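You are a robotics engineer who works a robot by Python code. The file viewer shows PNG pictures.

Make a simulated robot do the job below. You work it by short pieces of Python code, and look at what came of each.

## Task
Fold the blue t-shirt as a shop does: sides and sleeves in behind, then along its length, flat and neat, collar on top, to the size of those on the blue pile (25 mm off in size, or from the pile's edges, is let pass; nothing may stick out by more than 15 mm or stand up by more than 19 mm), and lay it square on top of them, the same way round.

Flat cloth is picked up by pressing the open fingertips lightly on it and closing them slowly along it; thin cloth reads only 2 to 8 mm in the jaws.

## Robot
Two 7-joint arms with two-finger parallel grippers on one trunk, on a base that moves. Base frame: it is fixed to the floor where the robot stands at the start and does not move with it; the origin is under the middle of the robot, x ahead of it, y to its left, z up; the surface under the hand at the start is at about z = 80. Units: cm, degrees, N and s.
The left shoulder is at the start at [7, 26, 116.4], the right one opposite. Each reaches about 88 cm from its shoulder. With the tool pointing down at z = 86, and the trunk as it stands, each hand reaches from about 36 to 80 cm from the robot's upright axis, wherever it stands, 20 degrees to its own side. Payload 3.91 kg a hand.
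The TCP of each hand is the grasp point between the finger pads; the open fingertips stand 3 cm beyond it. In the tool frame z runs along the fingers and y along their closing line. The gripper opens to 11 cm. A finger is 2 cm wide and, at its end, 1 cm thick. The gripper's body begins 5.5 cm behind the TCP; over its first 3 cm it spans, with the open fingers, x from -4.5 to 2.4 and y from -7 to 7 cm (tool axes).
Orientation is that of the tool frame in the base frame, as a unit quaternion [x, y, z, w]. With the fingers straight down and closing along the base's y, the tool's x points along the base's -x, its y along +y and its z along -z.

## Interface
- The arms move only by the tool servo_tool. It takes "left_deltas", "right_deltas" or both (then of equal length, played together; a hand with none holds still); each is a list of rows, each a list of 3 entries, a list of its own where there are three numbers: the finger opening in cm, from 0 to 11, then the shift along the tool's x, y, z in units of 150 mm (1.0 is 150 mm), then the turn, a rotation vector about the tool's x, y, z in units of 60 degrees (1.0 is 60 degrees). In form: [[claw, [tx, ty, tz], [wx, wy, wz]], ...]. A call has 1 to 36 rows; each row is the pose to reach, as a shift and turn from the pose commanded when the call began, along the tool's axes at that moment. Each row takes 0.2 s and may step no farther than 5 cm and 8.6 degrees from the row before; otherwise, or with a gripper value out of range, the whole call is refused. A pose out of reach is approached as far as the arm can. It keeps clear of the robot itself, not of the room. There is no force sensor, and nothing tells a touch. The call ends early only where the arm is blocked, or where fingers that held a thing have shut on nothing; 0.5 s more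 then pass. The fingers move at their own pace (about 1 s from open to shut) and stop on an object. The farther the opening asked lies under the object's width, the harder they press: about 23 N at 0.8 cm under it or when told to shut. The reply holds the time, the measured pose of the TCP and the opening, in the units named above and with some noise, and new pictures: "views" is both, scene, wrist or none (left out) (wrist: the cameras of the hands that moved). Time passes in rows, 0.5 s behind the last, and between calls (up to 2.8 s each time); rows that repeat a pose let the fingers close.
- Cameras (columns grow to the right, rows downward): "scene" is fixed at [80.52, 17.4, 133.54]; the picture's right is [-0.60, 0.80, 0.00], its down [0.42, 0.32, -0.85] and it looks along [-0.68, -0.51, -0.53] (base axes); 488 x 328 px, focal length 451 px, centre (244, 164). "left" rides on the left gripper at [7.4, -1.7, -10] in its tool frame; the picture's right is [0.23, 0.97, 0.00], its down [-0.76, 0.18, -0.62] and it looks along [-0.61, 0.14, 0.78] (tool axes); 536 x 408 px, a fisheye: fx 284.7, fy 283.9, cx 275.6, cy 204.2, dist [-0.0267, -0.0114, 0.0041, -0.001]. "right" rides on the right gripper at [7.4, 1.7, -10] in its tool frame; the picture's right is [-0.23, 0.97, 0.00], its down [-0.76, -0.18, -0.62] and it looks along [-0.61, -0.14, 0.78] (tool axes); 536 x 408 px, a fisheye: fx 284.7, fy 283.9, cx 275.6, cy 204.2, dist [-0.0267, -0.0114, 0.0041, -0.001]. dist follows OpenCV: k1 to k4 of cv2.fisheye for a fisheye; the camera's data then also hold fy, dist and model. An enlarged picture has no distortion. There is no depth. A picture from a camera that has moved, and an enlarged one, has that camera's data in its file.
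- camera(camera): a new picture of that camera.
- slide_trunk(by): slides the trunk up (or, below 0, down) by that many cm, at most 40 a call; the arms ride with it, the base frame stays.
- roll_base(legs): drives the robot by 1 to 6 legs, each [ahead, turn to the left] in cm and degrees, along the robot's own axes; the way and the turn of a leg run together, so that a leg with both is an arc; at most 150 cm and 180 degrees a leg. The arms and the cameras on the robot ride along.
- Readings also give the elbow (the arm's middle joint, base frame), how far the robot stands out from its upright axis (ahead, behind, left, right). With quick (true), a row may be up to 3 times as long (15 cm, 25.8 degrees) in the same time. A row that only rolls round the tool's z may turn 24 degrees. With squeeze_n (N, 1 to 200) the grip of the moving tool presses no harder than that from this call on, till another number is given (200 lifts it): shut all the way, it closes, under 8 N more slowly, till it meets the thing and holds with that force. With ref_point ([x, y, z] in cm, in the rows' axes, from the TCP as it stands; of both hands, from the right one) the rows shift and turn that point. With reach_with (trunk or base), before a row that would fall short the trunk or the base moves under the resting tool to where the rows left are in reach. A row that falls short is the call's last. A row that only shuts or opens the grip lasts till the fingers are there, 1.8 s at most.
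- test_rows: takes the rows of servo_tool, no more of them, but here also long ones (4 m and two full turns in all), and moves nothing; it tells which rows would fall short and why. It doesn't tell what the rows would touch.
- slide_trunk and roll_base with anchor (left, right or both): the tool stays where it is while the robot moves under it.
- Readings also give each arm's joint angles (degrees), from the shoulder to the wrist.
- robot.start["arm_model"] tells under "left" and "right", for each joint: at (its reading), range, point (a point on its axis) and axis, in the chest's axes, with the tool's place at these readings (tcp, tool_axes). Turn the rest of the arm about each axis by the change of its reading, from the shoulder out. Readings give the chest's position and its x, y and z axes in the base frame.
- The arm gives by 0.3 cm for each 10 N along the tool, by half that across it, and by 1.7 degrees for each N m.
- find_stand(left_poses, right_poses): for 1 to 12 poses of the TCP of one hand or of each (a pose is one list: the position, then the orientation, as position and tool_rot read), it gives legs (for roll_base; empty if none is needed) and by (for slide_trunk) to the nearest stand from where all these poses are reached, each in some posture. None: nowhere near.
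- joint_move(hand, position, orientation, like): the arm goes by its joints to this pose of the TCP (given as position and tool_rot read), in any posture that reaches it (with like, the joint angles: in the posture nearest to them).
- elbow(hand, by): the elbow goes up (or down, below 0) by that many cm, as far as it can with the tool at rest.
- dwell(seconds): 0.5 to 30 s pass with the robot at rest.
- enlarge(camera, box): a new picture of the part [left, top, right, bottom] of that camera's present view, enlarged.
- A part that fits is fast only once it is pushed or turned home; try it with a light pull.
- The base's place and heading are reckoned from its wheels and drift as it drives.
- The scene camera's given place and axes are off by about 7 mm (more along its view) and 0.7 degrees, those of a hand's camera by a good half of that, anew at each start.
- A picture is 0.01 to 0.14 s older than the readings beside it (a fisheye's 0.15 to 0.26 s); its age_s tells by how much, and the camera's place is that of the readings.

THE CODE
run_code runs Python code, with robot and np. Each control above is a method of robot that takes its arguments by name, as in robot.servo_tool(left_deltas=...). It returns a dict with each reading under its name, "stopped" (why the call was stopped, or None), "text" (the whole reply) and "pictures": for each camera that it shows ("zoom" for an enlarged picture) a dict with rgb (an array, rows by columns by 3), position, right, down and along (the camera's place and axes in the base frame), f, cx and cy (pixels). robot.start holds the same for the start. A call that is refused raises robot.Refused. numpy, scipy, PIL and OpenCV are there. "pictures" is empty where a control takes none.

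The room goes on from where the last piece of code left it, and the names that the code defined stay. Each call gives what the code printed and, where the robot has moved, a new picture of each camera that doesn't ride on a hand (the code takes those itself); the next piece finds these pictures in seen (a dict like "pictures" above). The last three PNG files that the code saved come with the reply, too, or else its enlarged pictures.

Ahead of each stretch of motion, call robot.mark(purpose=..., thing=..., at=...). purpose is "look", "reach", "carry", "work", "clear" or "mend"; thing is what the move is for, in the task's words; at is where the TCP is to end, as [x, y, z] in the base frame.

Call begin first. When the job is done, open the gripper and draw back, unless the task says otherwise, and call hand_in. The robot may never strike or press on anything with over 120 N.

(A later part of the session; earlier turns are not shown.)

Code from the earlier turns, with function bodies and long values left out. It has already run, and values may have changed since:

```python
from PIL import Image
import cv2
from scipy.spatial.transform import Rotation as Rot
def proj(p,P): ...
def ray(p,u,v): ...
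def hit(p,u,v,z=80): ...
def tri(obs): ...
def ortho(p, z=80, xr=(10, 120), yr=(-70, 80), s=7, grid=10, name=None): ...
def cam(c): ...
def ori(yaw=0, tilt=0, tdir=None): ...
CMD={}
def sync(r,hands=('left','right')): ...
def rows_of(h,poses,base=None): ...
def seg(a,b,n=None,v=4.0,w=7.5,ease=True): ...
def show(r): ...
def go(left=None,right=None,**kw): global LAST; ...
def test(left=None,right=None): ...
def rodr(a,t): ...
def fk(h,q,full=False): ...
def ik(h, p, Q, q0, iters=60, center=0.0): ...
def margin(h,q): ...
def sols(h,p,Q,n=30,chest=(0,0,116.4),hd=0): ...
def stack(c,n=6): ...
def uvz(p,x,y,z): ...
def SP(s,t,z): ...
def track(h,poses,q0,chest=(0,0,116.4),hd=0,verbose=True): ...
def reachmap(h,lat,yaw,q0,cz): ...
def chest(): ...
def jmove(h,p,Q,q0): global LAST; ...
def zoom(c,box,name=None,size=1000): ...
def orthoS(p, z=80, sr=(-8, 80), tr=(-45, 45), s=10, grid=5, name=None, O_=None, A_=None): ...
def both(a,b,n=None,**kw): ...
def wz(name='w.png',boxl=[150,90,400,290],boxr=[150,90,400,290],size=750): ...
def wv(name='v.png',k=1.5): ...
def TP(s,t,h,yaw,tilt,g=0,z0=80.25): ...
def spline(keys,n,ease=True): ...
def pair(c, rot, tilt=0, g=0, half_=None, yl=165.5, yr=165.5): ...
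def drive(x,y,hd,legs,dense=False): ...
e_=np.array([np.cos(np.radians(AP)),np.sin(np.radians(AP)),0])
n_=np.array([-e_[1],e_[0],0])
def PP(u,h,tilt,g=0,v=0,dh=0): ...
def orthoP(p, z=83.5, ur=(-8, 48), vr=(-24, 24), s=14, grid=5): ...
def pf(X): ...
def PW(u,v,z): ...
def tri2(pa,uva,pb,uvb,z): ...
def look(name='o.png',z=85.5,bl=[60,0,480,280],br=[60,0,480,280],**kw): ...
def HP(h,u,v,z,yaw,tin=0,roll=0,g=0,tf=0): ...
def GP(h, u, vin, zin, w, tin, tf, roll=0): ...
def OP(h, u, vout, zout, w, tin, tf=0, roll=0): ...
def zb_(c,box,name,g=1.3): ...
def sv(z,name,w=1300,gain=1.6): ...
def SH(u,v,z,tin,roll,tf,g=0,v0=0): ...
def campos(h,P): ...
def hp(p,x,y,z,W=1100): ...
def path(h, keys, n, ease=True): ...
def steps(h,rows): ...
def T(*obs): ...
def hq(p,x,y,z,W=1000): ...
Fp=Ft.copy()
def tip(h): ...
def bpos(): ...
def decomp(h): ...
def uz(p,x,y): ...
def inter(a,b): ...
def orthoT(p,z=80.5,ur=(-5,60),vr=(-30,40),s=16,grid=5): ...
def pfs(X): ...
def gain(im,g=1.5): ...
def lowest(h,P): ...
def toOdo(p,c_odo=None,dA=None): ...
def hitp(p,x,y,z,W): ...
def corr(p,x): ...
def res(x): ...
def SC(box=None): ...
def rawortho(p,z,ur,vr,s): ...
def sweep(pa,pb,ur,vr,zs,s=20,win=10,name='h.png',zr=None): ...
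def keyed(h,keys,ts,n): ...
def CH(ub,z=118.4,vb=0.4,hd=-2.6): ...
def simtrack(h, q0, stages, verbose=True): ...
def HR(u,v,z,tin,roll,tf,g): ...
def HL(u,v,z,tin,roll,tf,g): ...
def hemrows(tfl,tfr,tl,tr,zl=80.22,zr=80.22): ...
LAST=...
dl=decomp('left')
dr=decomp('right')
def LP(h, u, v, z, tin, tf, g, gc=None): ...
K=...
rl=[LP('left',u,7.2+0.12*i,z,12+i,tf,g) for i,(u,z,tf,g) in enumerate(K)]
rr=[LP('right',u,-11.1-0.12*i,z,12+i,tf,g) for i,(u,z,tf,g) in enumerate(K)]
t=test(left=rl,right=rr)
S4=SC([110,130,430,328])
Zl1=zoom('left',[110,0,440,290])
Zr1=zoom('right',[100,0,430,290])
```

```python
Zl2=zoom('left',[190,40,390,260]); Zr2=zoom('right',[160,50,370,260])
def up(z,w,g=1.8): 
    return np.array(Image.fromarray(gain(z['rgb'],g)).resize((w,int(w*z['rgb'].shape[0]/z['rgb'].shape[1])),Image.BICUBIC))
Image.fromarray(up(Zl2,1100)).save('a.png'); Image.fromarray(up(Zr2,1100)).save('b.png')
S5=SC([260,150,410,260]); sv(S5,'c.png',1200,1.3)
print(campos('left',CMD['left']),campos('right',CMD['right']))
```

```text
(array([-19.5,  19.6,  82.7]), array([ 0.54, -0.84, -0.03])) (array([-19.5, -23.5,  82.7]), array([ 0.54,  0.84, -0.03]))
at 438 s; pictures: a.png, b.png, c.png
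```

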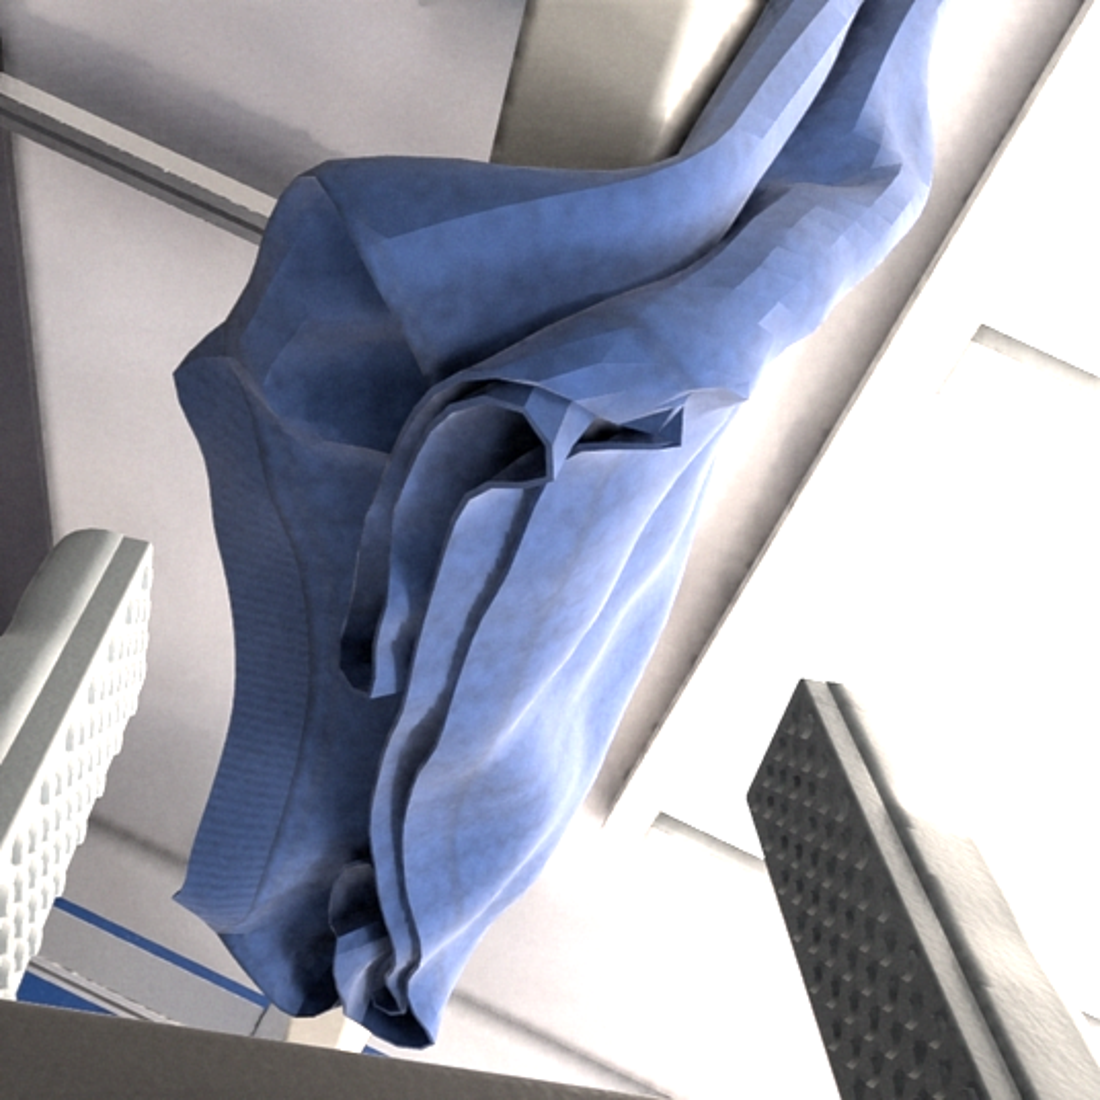

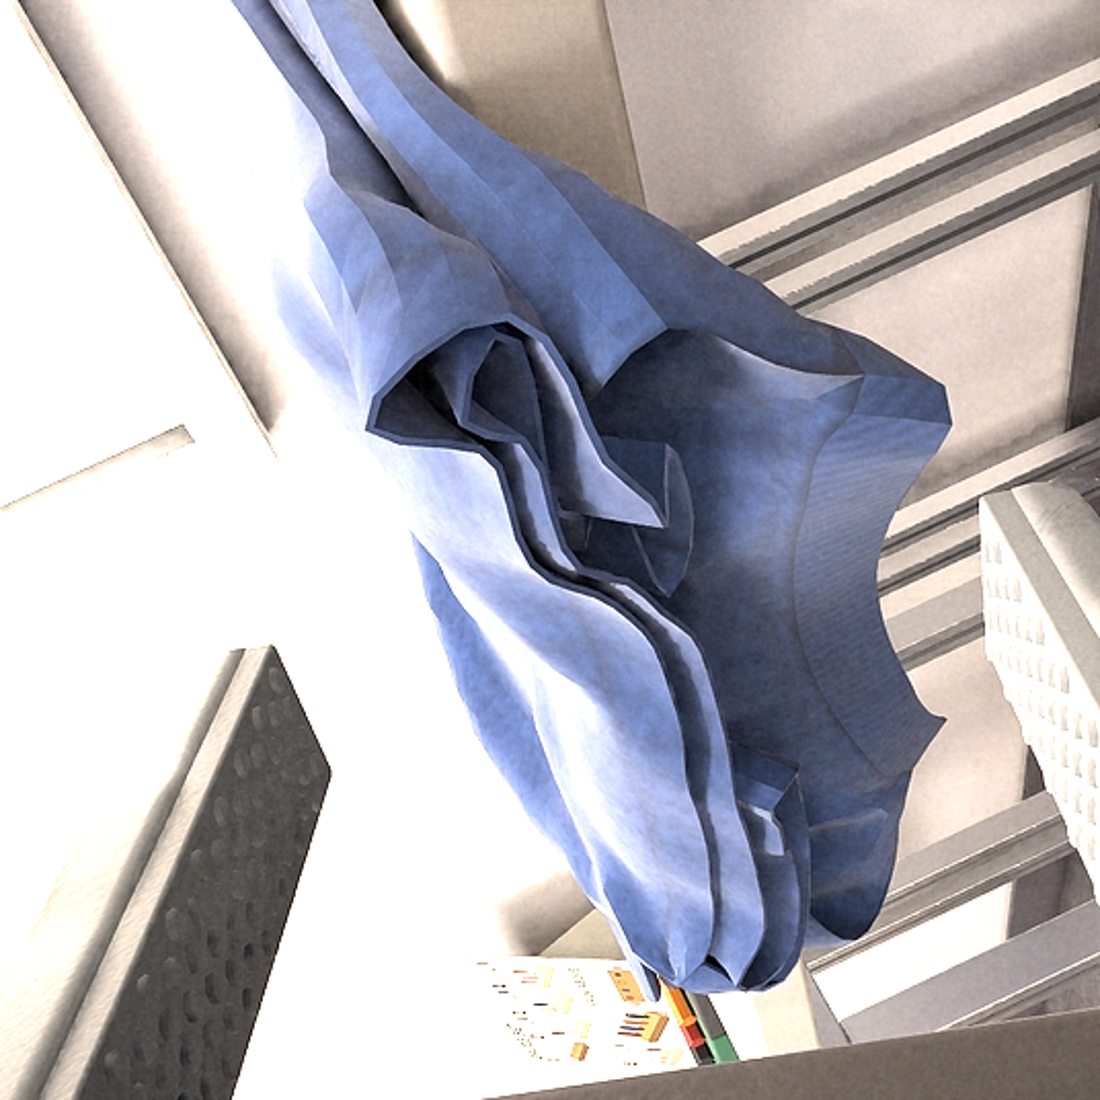

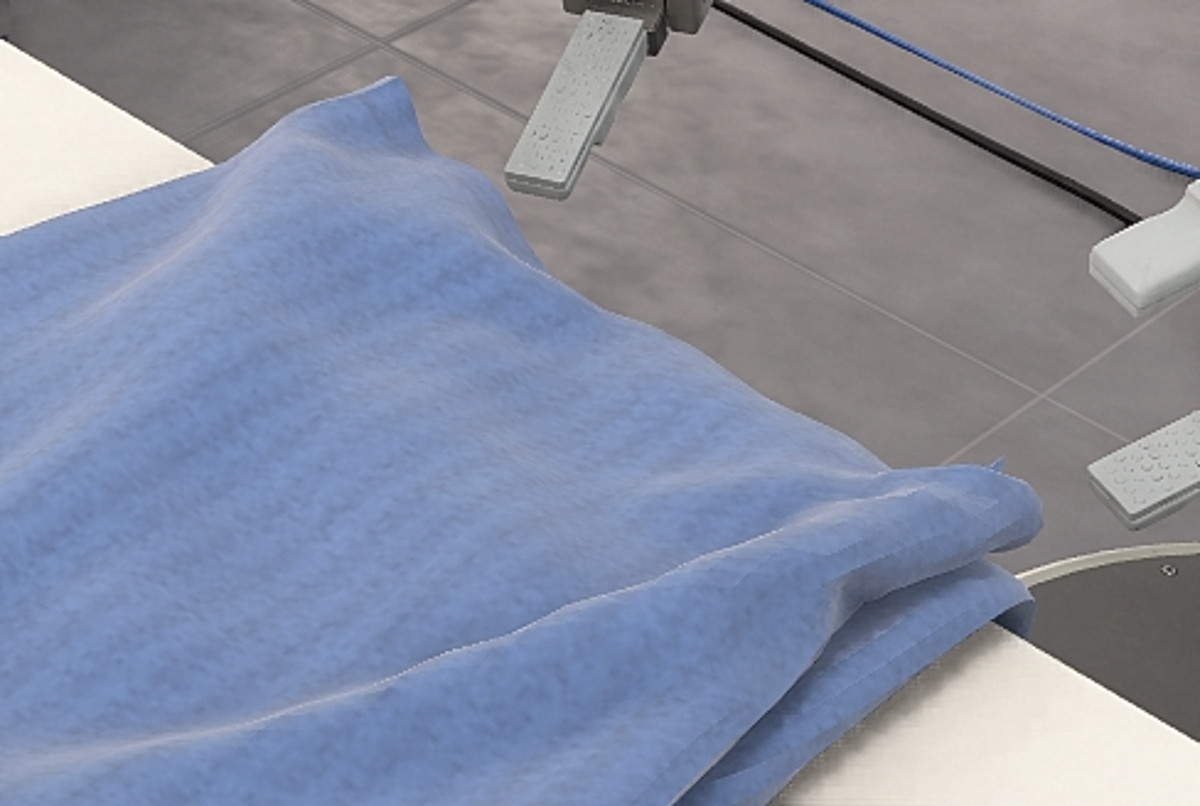

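```python
W=1100
for nm,a_,b_ in [('L tip',(174,374),(946,719)),('R tip',(174,897),(952,425)),('L sh corner',(313,176),(858,936)),('R sh corner',(305,1015),(668,329)),('R hem corner',(433,1043),(366,430)),('L hem top',(680,440),(678,985)),('L hem inner',(552,478),(740,985)),('L flap seam',(345,668),(797,772)),('R flap seam',(360,862),(668,595))]:
    X,e=T((Zl2,*a_,W),(Zr2,*b_,W)); print(nm,X,e.ravel())
print('R hem corner scene',T((S5,392,77,1200),(Zr2,366,430,W)))
print('L hem top scene',T((S5,1002,458,1200),(Zl2,680,408,W)))
# table face: edge lines in the zooms
def onu(p,x,y,u,W=1100):
    k=p['rgb'].shape[1]/W; d=ray(p,x*k,y*k); o=p['position']; t=((PW(u,0,0)-o)@e_)/(d@e_); return pf(o+d*t)
for u in (-1.2,-1.7,-2.2): print(u,'L bottom',onu(Zl2,507,80,u),'L top',onu(Zl2,680,60,u),'R bottom',onu(Zr2,622,100,u),'R top',onu(Zr2,440,40,u))
def upright(p,name,ur,vr,plane,s=40):
    # rectify onto the vertical plane u=plane; picture right = -v, up = +z
    vs=np.arange(vr[1],vr[0],-1/s); zs=np.arange(ur[1],ur[0],-1/s)
    V,Z=np.meshgrid(vs,zs); X=Fp+plane*e_+V[...,None]*n_+Z[...,None]*np.array([0,0,1.])
    d=X-p['position']; x=d@p['right']/(d@p['along'])*p['f']+p['cx']; y=d@p['down']/(d@p['along'])*p['f']+p['cy']
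    im=cv2.remap(p['rgb'],x.astype(np.float32),y.astype(np.float32),cv2.INTER_CUBIC); im=gain(im,1.8).copy()
    for v in range(int(np.ceil(vr[0]/2)*2),int(vr[1])+1,2):
        c=int((vr[1]-v)*s); cv2.line(im,(c,0),(c,im.shape[0]),(230,230,0),1); cv2.putText(im,str(v),(c+2,14),0,.5,(255,60,60),1)
    for z in range(int(np.ceil(ur[0]/2)*2),int(ur[1])+1,2):
        c=int((ur[1]-z)*s); cv2.line(im,(0,c),(im.shape[1],c),(230,230,0),1); cv2.putText(im,str(z),(2,c-2),0,.5,(255,60,60),1)
    return im
Image.fromarray(np.vstack([upright(Zl1,'',(72,86),(-20,16),-5.0),upright(Zr1,'',(72,86),(-20,16),-5.0)])).save('a.png')
```

```text
L tip [-2.8  4.2 73. ] [-5.1 -0.5 -3.5  0.1]
R tip [-6.3 -9.4 75.1] [-4.5  0.  -7.6  0.7]
L sh corner [-4.7 10.3 76.5] [ 6.1  1.3  2.9 -0.3]
R sh corner [ -6.1 -13.1  79.2] [ -5.3  -1.1 -11.6   3.4]
R hem corner [ -5.1 -12.8  83.2] [-1.8 -1.  -3.9  2. ]
L hem top [-4.3  8.7 82.2] [-3.9 -1.8 -1.9  0.9]
L hem inner [-5.4  8.  80.7] [-4.9 -1.8 -2.5  0.9]
L flap seam [-4.6  0.6 77.9] [-5.6 -1.2 -4.9  1. ]
R flap seam [-4.4 -6.4 79.5] [-0.7 -0.2 -0.8  0.3]
R hem corner scene (array([ -5.5, -13.4,  83. ]), array([[ 3.3,  0.7],
       [-4.6, -8.5]]))
L hem top scene (array([-4. ,  8.8, 82.3]), array([[0.5, 3.3],
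       [2.7, 6.4]]))
-1.2 L bottom [-1.2 10.7 77.7] L top [-1.2 11.9 80.1] R bottom [ -1.2 -13.3  77.4] R top [ -1.2 -15.1  79.8]
-1.7 L bottom [-1.7 11.  77.9] L top [-1.7 12.1 80.1] R bottom [ -1.7 -13.6  77.6] R top [ -1.7 -15.3  79.9]
-2.2 L bottom [-2.2 11.2 78. ] L top [-2.2 12.3 80.2] R bottom [ -2.2 -13.8  77.7] R top [ -2.2 -15.6  80. ]
at 438 s; pictures: a.png
```

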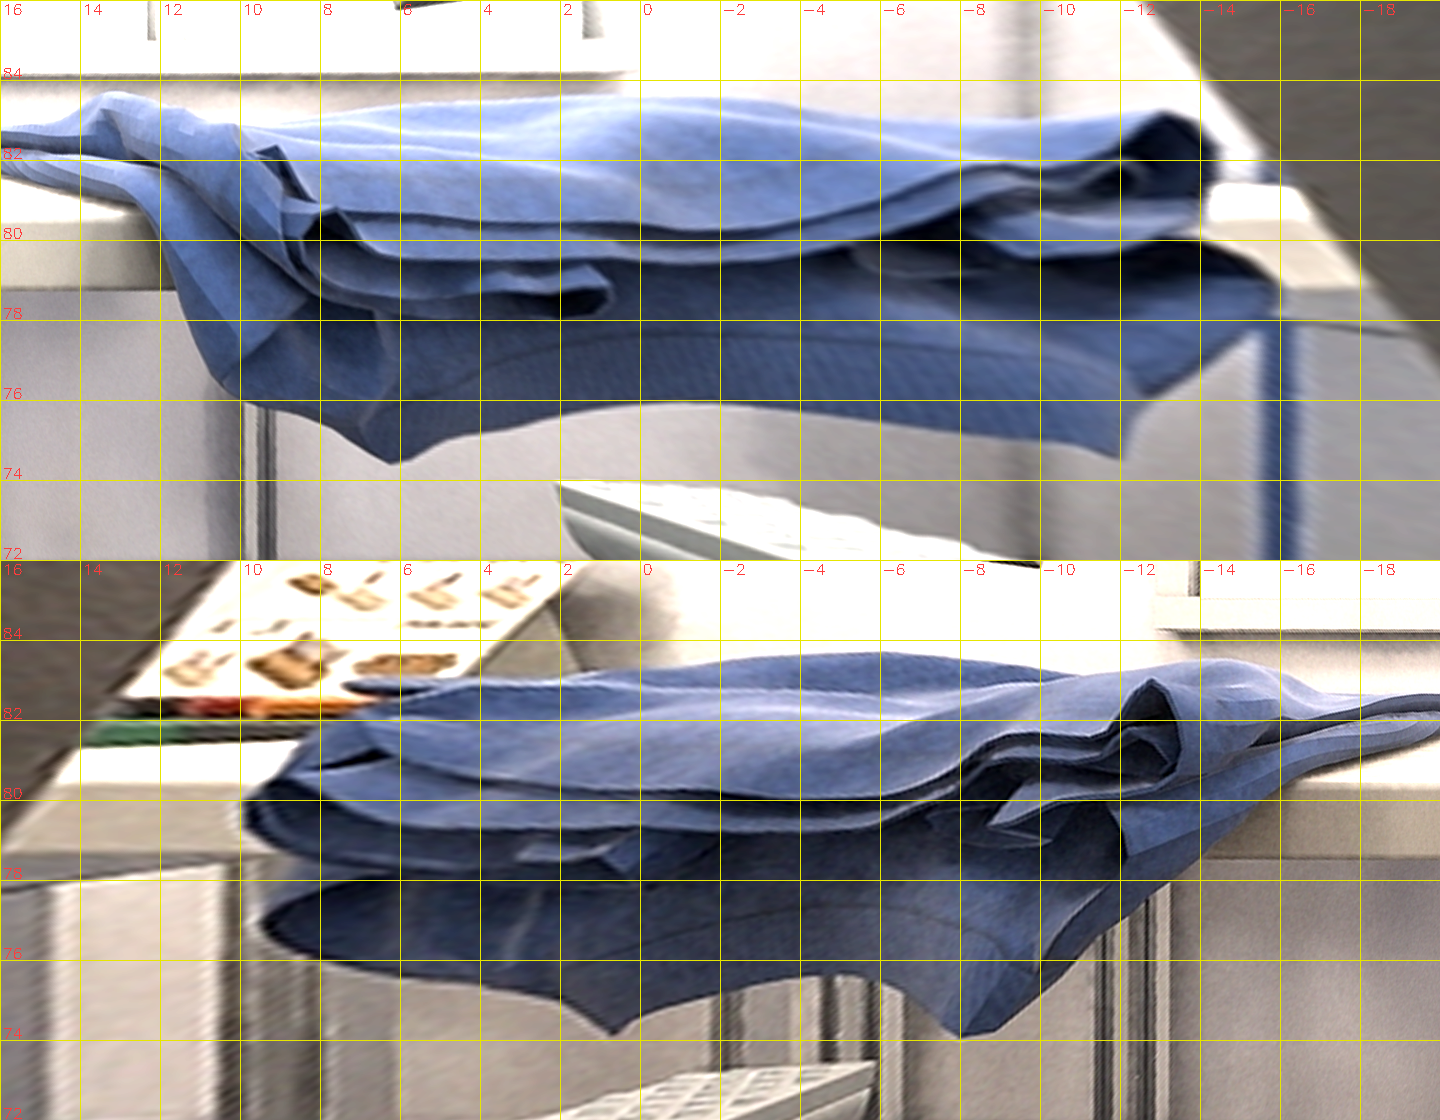

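```python
TN=15
KL=[(-10,75.8,8.0,18,75,9.2),(-8.2,74.1,7.8,16,78,10.4),(-6,73.3,7.7,TN,80,11),(-3.8,73.2,7.6,TN,80,11),(-1.6,73.6,7.5,TN,80,11),(0.1,74.2,7.4,TN,80,10.8)]
KR=[(-10,76.3,-12.0,18,75,9.2),(-8.6,75.3,-11.8,16,78,10),(-6.8,74.7,-11.6,TN,80,10.4),(-4.8,74.6,-11.4,TN,80,10.4),(-3.1,74.8,-11.3,TN,80,10.2),(-2.0,75.3,-11.2,TN,80,9.8)]
SL=[(-0.3,75.0,7.4,TN,80,10),(-1.3,75.8,7.4,TN,80,9.2),(-2.2,76.7,7.4,TN,80,8.3),(-2.7,78.0,7.4,TN,80,7),(-2.8,79.1,7.4,TN,80,5.9),(-2.8,79.8,7.4,TN,80,5.2)]
SR=[(-2.1,75.9,-11.2,TN,80,9.2),(-2.3,76.5,-11.2,TN,80,8.6),(-2.6,77.2,-11.2,TN,80,7.9),(-2.8,78.2,-11.2,TN,80,6.9),(-2.8,79.1,-11.2,TN,80,5.9),(-2.8,79.8,-11.2,TN,80,5.2)]
mk=lambda h,K:[LP(h,u,v,z,tn,tf,g) for u,z,v,tn,tf,g in K]
al,ar=mk('left',KL),mk('right',KR); sl,sr=mk('left',SL),mk('right',SR)
ul=path('left',[(-2.7,7.4,80.3,TN,-90,80),(1,7.6,92,TN,-90,62),(7,7.8,106,TN,-90,42),(8,7.8,120,TN,-90,25)],20)
ur=path('right',[(-2.7,-11.2,80.3,TN,-90,80),(1,-11.4,92,TN,-90,62),(7,-11.6,106,TN,-90,42),(8,-11.6,120,TN,-90,25)],20)
print(steps('left',al+sl),steps('right',ar+sr))
t=test(left=al+sl+ul,right=ar+sr+ur)
```

```text
(np.float64(2.24), np.float64(3.61)) (np.float64(2.01), np.float64(3.61))
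left hand would fall short: row 27, 28, 29, 30, 31, 32 (row 27: joint 6 at its end (1 is at the shoulder); short by 0.5 cm and 1.0 degrees; another posture of the arm reaches the last pose; with reach_with the robot looks for a place from which the rows are in reach)
at 438 s; pictures: scene
```

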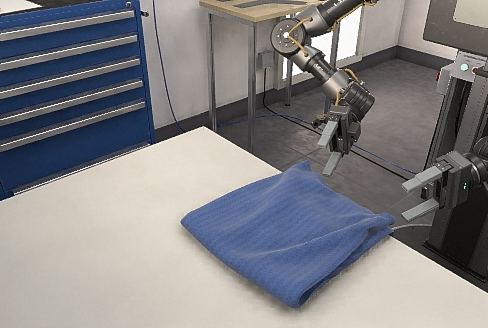

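```python
robot.mark(purpose='reach',thing='folded blue t-shirt (shoulder corners, all layers)',at=list(map(float,sl[-1][0])))
r=go(left=al,right=ar)
Zl,Zr=wv()
def side(name='a.png',bl=[130,40,420,300],br=[120,40,410,300],g=1.7):
    a=zoom('left',bl); b=zoom('right',br)
    A=np.rot90(up(a,850,g),1); B=np.rot90(up(b,850,g),-1)
    Image.fromarray(np.hstack([A,B])).save(name); return a,b
Zl2,Zr2=side()
```

```text
t 440.0 stopped None
  left [15.18, -0.28, 80.06] [0.634, 0.429, 0.337, 0.548] g 11.0 J [35.5, 21.5, -89.4, 92.9, 57.2, -36.4, -54.8] el [-8.9, 34.3, 88.9]
  right [9.7, -19.92, 80.59] [0.556, -0.524, 0.422, -0.489] g 9.77 J [45.7, 30.4, -106.8, 98.6, 61.1, -36.5, -44.3] el [-22.3, -44.2, 94.0]
  base [-44.04, 3.75, -11.6] chest [-43.91, 3.76, 118.47]
at 440 s; pictures: scene, v.png, a.png
```

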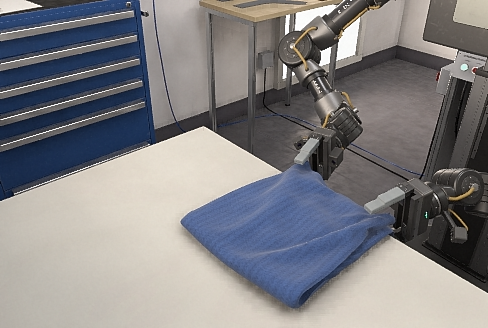

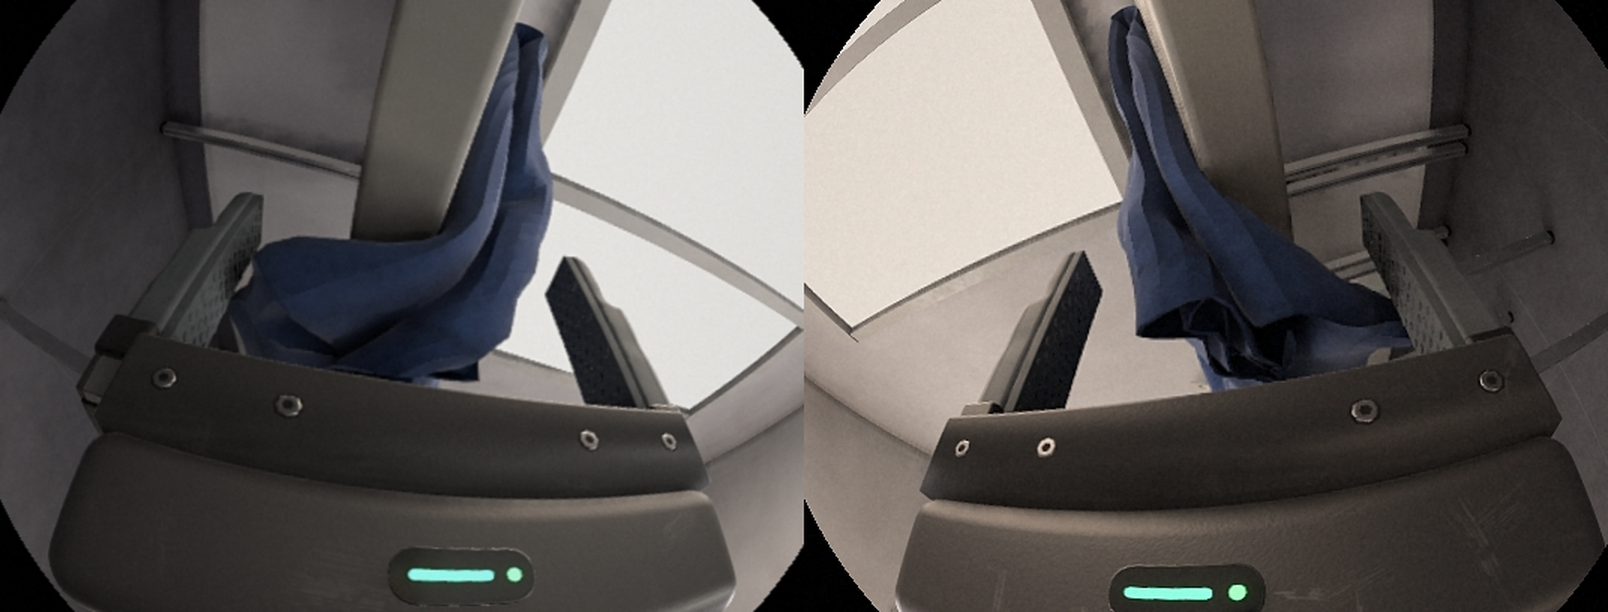

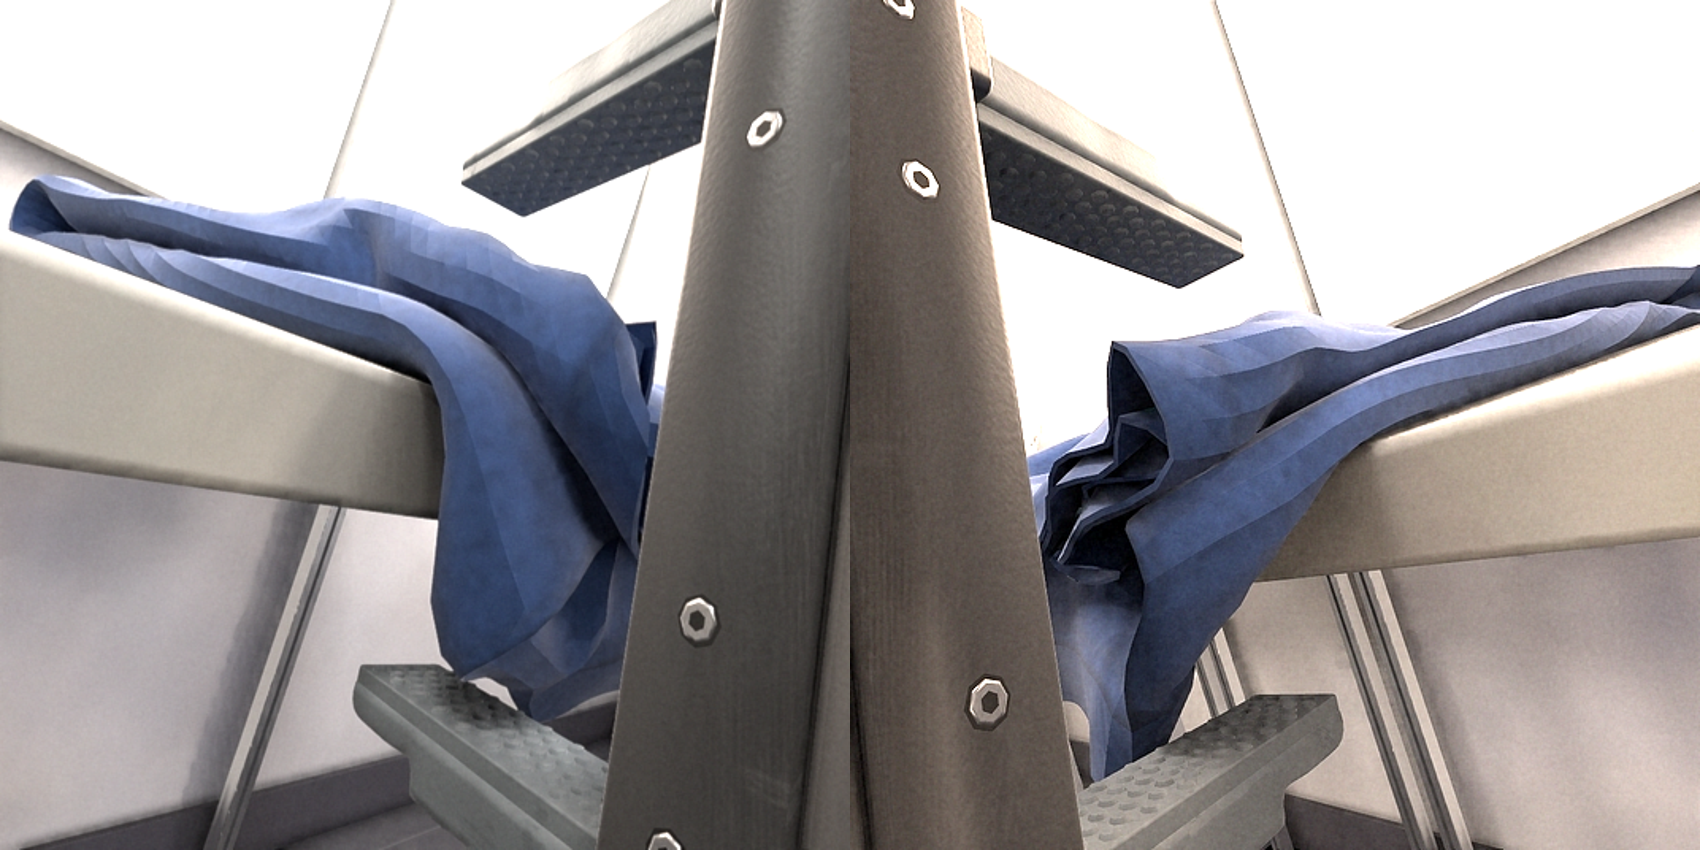

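```python
def toolpt(h,p,c,r_,xs=(-1,0,1,2,3),W=850):
    # (c,r_) in the upright side picture of that hand
    if h=='left': x,y=W-1-r_,c
    else: x,y=r_,W-1-c
    k=p['rgb'].shape[1]/W; d=ray(p,x*k,y*k); P0=np.array(LAST[h+'_position']); Q=Rot.from_quat(LAST[h+'_tool_rot'])
    o=Q.inv().apply(p['position']-P0); d=Q.inv().apply(d)
    return ' | '.join('x%g depth %.1f y %.1f %s'%(xx,3-(o+d*(xx-o[0])/d[0])[2],(o+d*(xx-o[0])/d[0])[1],pf(P0+Q.apply(o+d*(xx-o[0])/d[0]))) for xx in xs)
for nm,c,r_,xs in (('tip outer',360,667,(1,)),('tip inner',440,667,(-1,)),('corner',442,657,(1,2,3)),('e1',462,678,(0,1,2)),('e2',527,718,(-2,-1,0)),('flap',605,545,(0,1,2)),('hem top',655,323,(0,1))): print('L',nm,toolpt('left',Zl2,c,r_,xs))
for nm,c,r_,xs in (('tip outer',1333-850,696,(1,)),('corner',1128-850,522,(0,1,2)),('e1',1128-850,700,(-1,0)),('tipc',1095-850,780,(-3,-2)),('hem top',1113-850,342,(0,1,2))): print('R',nm,toolpt('right',Zr2,c,r_,xs))
```

```text
L tip outer x1 depth 0.3 y -5.5 [ 0.1  8.5 74.2]
L tip inner x-1 depth 0.2 y -5.5 [-0.3  6.6 74.2]
L corner x1 depth 3.3 y -4.4 [-2.5  9.3 75.7] | x2 depth 4.8 y -4.0 [-3.7 10.6 76.3] | x3 depth 6.3 y -3.6 [-4.8 12.  77. ]
L e1 x0 depth 2.6 y -5.0 [-2.2  8.1 75. ] | x1 depth 4.0 y -4.6 [-3.2  9.5 75.7] | x2 depth 5.4 y -4.1 [-4.2 10.8 76.3]
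L e2 x-2 depth 2.3 y -5.9 [-2.7  6.2 74.2] | x-1 depth 3.5 y -5.5 [-3.4  7.4 74.8] | x0 depth 4.6 y -5.0 [-4.2  8.7 75.4]
L flap x0 depth 5.7 y -2.0 [-4.7  8.9 78.6] | x1 depth 6.7 y -2.0 [-5.4 10.2 78.7] | x2 depth 7.7 y -1.9 [-6.1 11.4 78.9]
L hem top x0 depth 6.0 y 1.7 [-4.3  9.  82.2] | x1 depth 7.0 y 1.2 [-5.1 10.2 81.9]
R tip outer x1 depth 0.4 y 5.1 [ -2.1 -12.3  75.1]
R corner x0 depth 4.7 y 0.9 [ -5.7 -12.5  80. ] | x1 depth 5.8 y 1.0 [ -6.6 -13.7  80. ] | x2 depth 7.0 y 1.1 [ -7.4 -15.   80.1]
R e1 x-1 depth 4.4 y 4.0 [ -6.2 -11.4  76.9] | x0 depth 5.4 y 3.7 [ -6.9 -12.7  77.3]
R tipc x-3 depth 3.6 y 5.8 [-6.3 -9.3 75.1] | x-2 depth 4.6 y 5.4 [ -6.9 -10.5  75.6]
R hem top x0 depth 4.2 y -2.5 [ -4.7 -12.3  83.2] | x1 depth 5.4 y -1.9 [ -5.7 -13.6  82.8] | x2 depth 6.6 y -1.4 [ -6.7 -14.9  82.5]
at 440 s; pictures: none, as the robot has not moved
```

```python
SL=[(-0.4,74.6,7.45,TN,80,10.4),(-1.6,75.2,7.5,TN,80,9.8),(-2.6,76.2,7.5,TN,80,8.8),(-3.1,77.6,7.55,TN,80,7.4),(-3.1,78.9,7.6,TN,80,6.1),(-2.8,79.7,7.6,TN,80,5.3)]
SR=[(-2.1,75.8,-11.2,TN,80,9.3),(-2.3,76.4,-11.2,TN,80,8.7),(-2.6,77.1,-11.25,TN,80,8.0),(-2.8,78.0,-11.3,TN,80,7.1),(-2.8,79.0,-11.35,TN,80,6.1),(-2.8,79.7,-11.4,TN,80,5.3)]
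sl,sr=mk('left',SL),mk('right',SR)
r=go(left=sl,right=sr)
Zl,Zr=wv(); Zl2,Zr2=side(); S5=SC([260,150,410,260]); sv(S5,'c.png',1200,1.3)
```

```text
t 441.7 stopped None
  left [11.87, 0.43, 82.78] [0.633, 0.429, 0.335, 0.551] g 5.29 J [34.1, 22.7, -90.7, 102.7, 65.2, -38.9, -65.1] el [-9.7, 35.3, 88.6]
  right [8.55, -19.94, 82.78] [0.556, -0.524, 0.421, -0.488] g 5.26 J [46.0, 32.1, -106.1, 104.5, 63.2, -38.5, -49.1] el [-22.7, -45.1, 94.5]
  base [-44.04, 3.75, -11.6] chest [-43.9, 3.76, 118.52]
at 442 s; pictures: scene, v.png, a.png, c.png
```

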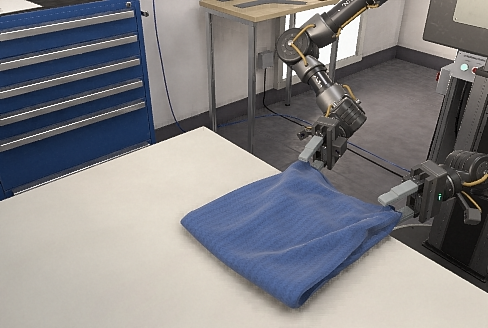

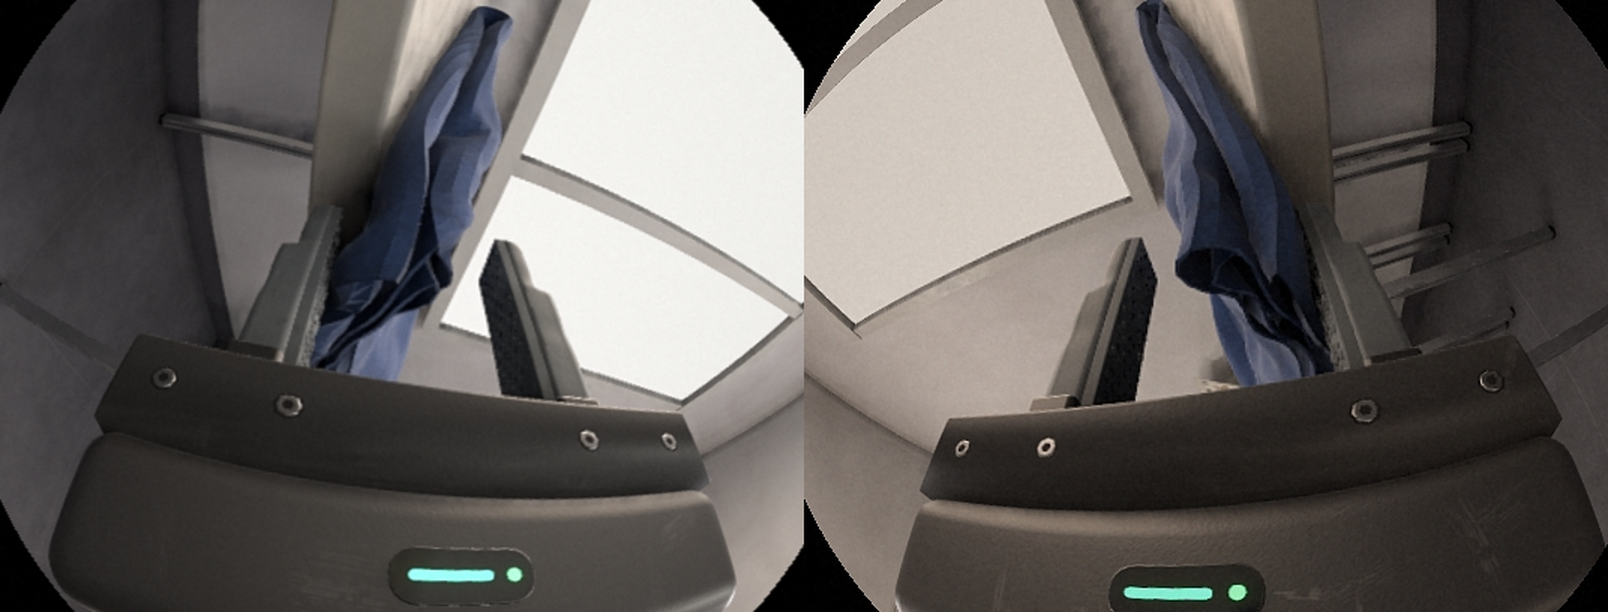

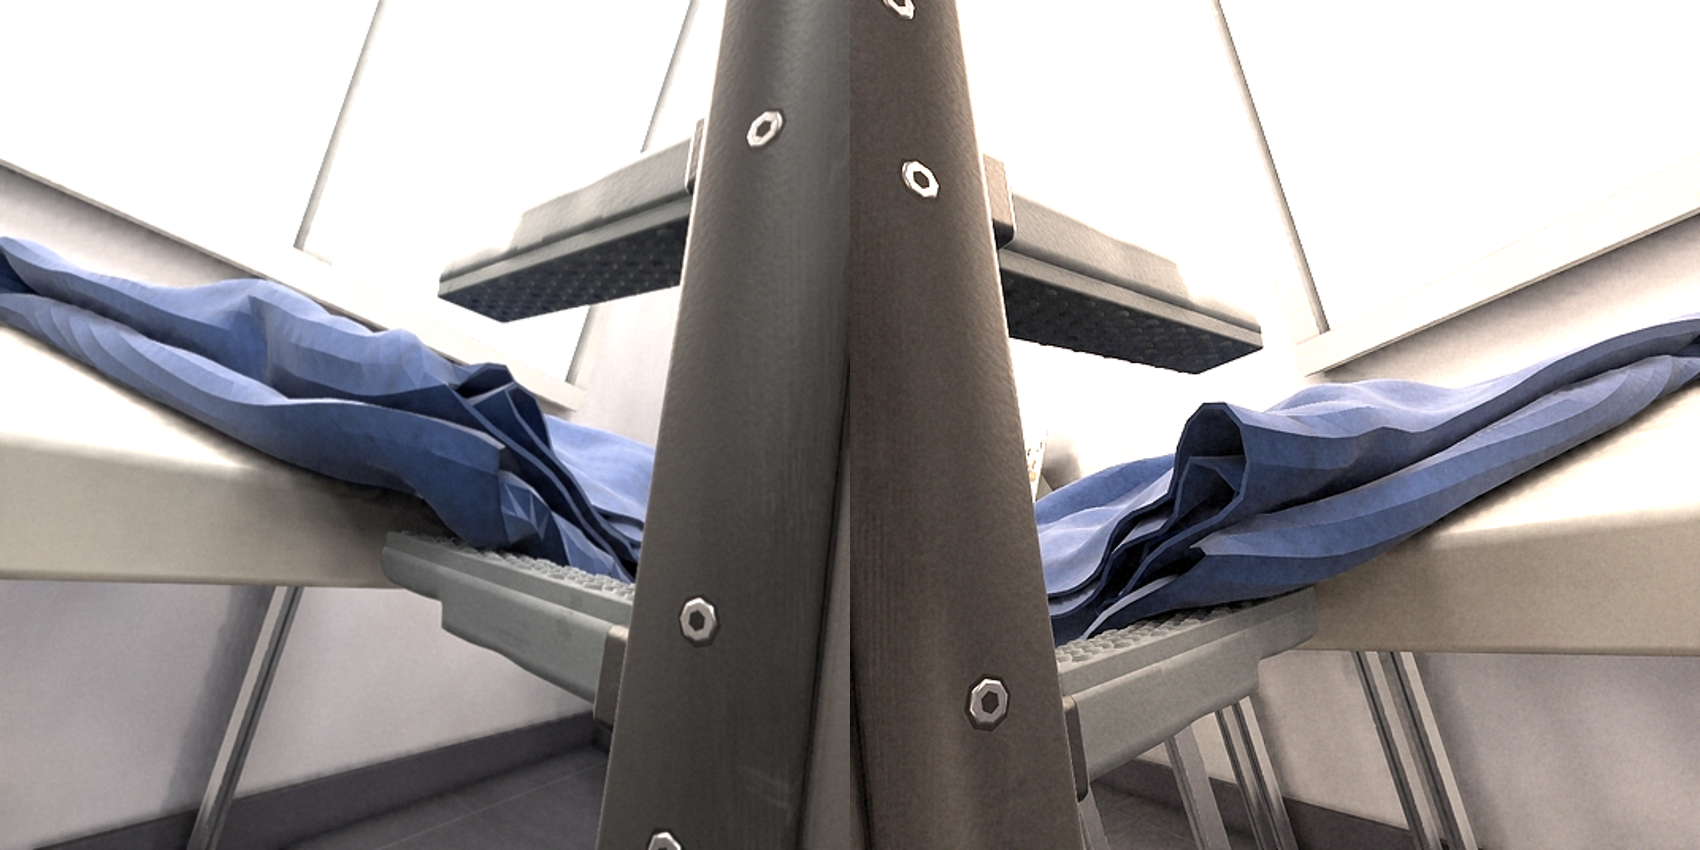

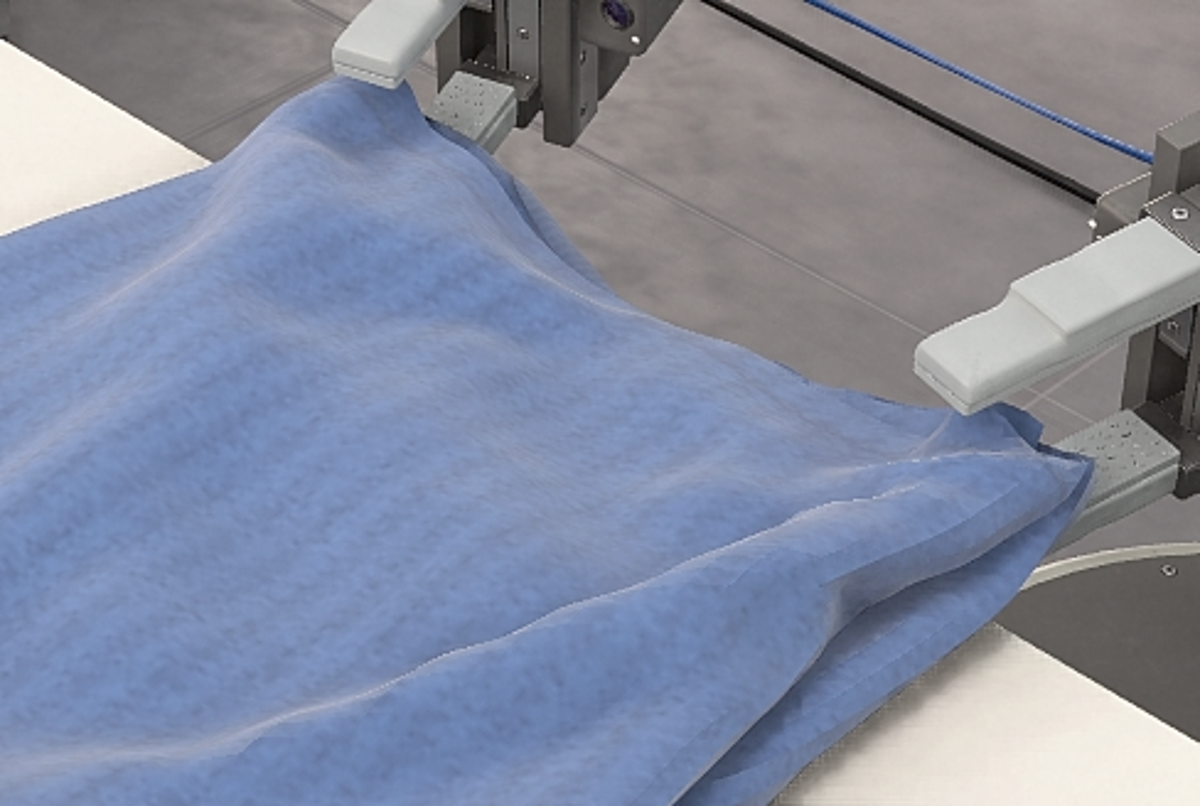

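```python
for nm,c,r_,xs in (('hem outer',458,388,(1,2)),('hem top',505,366,(0,1,2)),('hem in',548,450,(-1,0,1)),('sh corner',500,445,(1,2)),('sh low',480,548,(0,1,2)),('sh in',560,562,(-1,0,1))): print('L',nm,toolpt('left',Zl2,c,r_,xs))
for nm,c,r_,xs in (('hem top',1205-850,404,(0,1,2)),('hem outer',1243-850,470,(1,2)),('hem in',1175-850,490,(-1,0)),('sh corner',1195-850,552,(1,2)),('sh in',1110-850,620,(-1,0))): print('R',nm,toolpt('right',Zr2,c,r_,xs))
def rotxy(h,c,r_,W=850): return (W-1-r_,c) if h=='left' else (r_,W-1-c)
print(T((S5,1094,458,1200),(Zl2,*rotxy('left',500,445),850)), T((S5,1003,403,1200),(Zl2,*rotxy('left',505,366),850)),T((S5,1043,428,1200),(Zl2,*rotxy('left',514,385),850)))
a=zoom('left',[195,140,325,255]); b=zoom('right',[230,140,360,255])
Image.fromarray(np.hstack([np.rot90(up(a,850,2.2),1),np.rot90(up(b,850,2.2),-1)])).save('a.png')
```

```text
L hem outer x1 depth 2.0 y 0.5 [-3.8  9.1 83. ] | x2 depth 3.7 y 0.1 [-5.2 10.5 82.9]
L hem top x0 depth 2.0 y 1.2 [-3.9  8.1 83.8] | x1 depth 3.5 y 0.8 [-5.2  9.5 83.6] | x2 depth 5.0 y 0.4 [-6.4 10.9 83.4]
L hem in x-1 depth 2.7 y -0.4 [-5.1  7.4 82.4] | x0 depth 3.9 y -0.5 [-6.1  8.6 82.4] | x1 depth 5.1 y -0.7 [-7.   9.9 82.4]
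L sh corner x1 depth 3.8 y -0.6 [-5.7  9.6 82.2] | x2 depth 5.2 y -0.8 [-6.9 10.9 82.3]
L sh low x0 depth 2.3 y -2.6 [-4.9  8.2 80.2] | x1 depth 3.8 y -2.4 [-6.   9.6 80.5] | x2 depth 5.2 y -2.3 [-7.1 10.9 80.8]
L sh in x-1 depth 3.6 y -2.5 [-6.4  7.6 80.5] | x0 depth 4.8 y -2.4 [-7.2  8.9 80.7] | x1 depth 5.9 y -2.3 [-8.  10.1 80.9]
R hem top x0 depth 1.5 y -1.5 [ -3.4 -11.8  84. ] | x1 depth 3.1 y -1.0 [ -4.7 -13.2  83.8] | x2 depth 4.6 y -0.6 [ -6.  -14.6  83.6]
R hem outer x1 depth 2.2 y 0.2 [ -4.1 -13.   82.4] | x2 depth 3.9 y 0.5 [ -5.5 -14.4  82.4]
R hem in x-1 depth 1.8 y 0.2 [ -4.3 -11.   82.4] | x0 depth 3.2 y 0.4 [ -5.3 -12.3  82.4]
R sh corner x1 depth 4.3 y 1.6 [ -6.3 -13.5  81.3] | x2 depth 5.7 y 1.6 [ -7.4 -14.9  81.5]
R sh in x-1 depth 4.5 y 2.6 [ -7.2 -11.7  80.5] | x0 depth 5.5 y 2.5 [ -7.9 -12.9  80.8]
(array([-6.2, 10.1, 82.3]), array([[0.1, 0.3],
       [0.3, 0.4]])) (array([-4.2,  8.3, 83.9]), array([[-0.2,  1.8],
       [ 2. ,  2.7]])) (array([-5.1,  9.1, 83.3]), array([[ 0.3, -1.2],
       [-1.7, -2.4]]))
at 442 s; pictures: a.png
```

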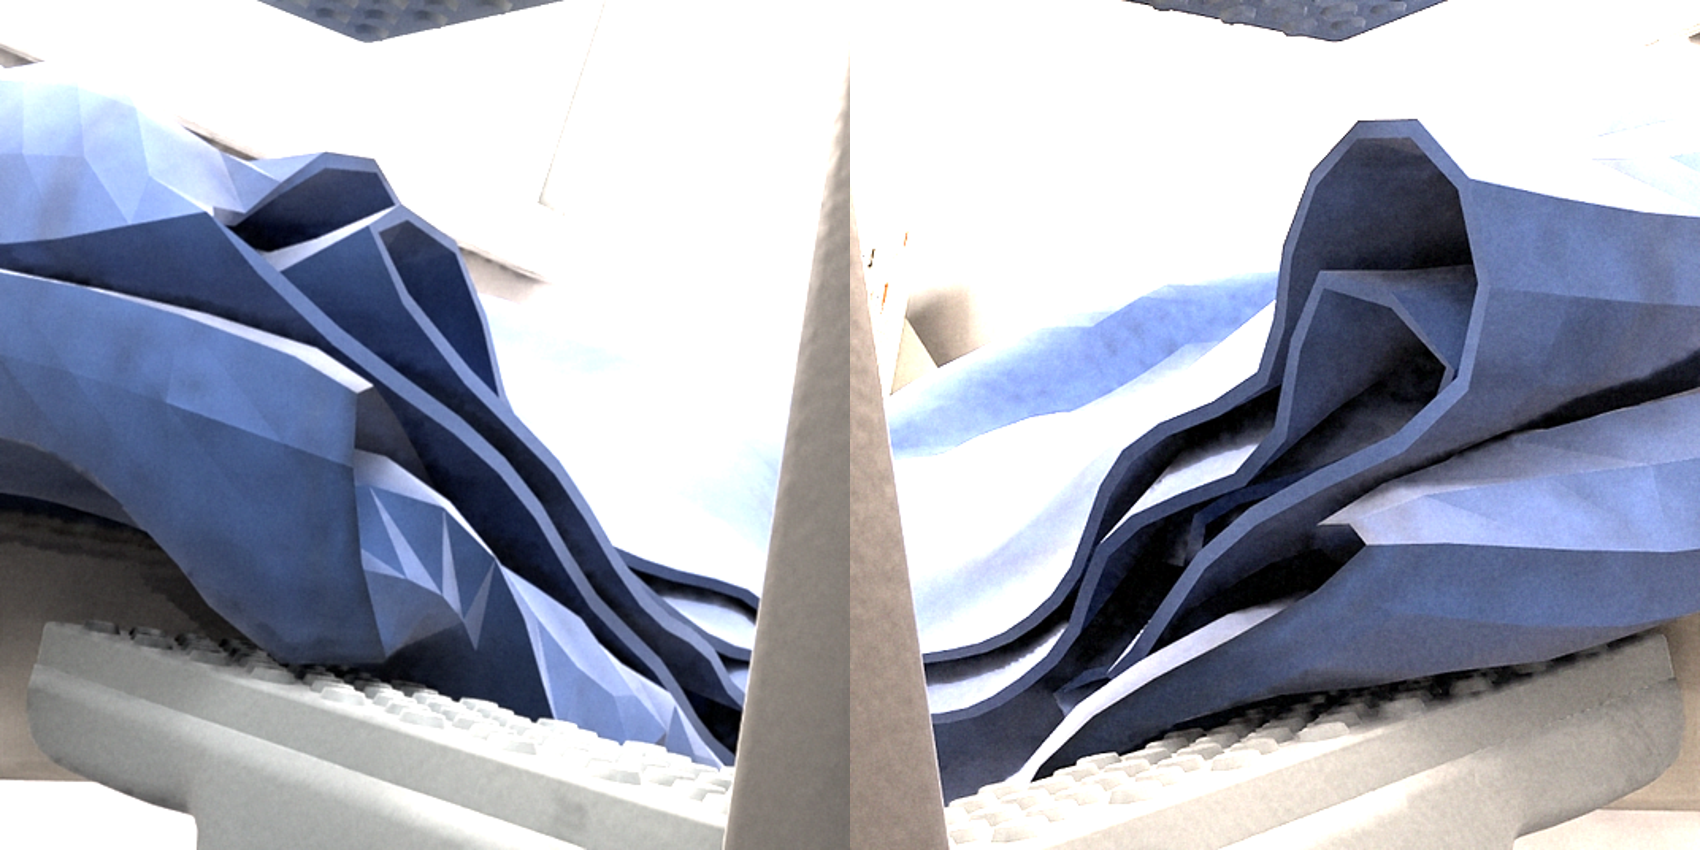

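```python
SL=[(-4.0,80.2,7.7,TN,80,5.3),(-4.6,81.1,7.8,TN,80,5.2),(-3.9,81.45,7.8,TN,81,5),(-2.7,81.45,7.7,TN,82,4.8),(-1.4,81.45,7.5,TN,82,4.6)]
SR=[(-2.8,80.3,-11.4,TN,80,5.3),(-2.8,81.1,-11.45,TN,80,5.2),(-2.5,81.45,-11.45,TN,81,5),(-1.9,81.45,-11.4,TN,82,4.8),(-1.3,81.45,-11.3,TN,82,4.6)]
sl,sr=mk('left',SL),mk('right',SR)
r=go(left=sl,right=sr)
Zl,Zr=wv(); Zl2,Zr2=side(); S5=SC([260,150,410,260]); sv(S5,'c.png',1200,1.3)
```

```text
t 443.3 stopped None
  left [13.09, 0.1, 84.05] [0.626, 0.419, 0.346, 0.56] g 4.58 J [36.1, 22.6, -91.1, 102.0, 65.2, -38.5, -64.8] el [-8.7, 35.0, 89.2]
  right [9.95, -20.03, 84.05] [0.55, -0.515, 0.431, -0.498] g 4.56 J [48.0, 31.6, -106.6, 103.5, 63.1, -38.1, -48.1] el [-21.8, -45.0, 95.2]
  base [-44.04, 3.75, -11.6] chest [-43.86, 3.75, 118.45]
at 445 s; pictures: scene, v.png, a.png, c.png
```

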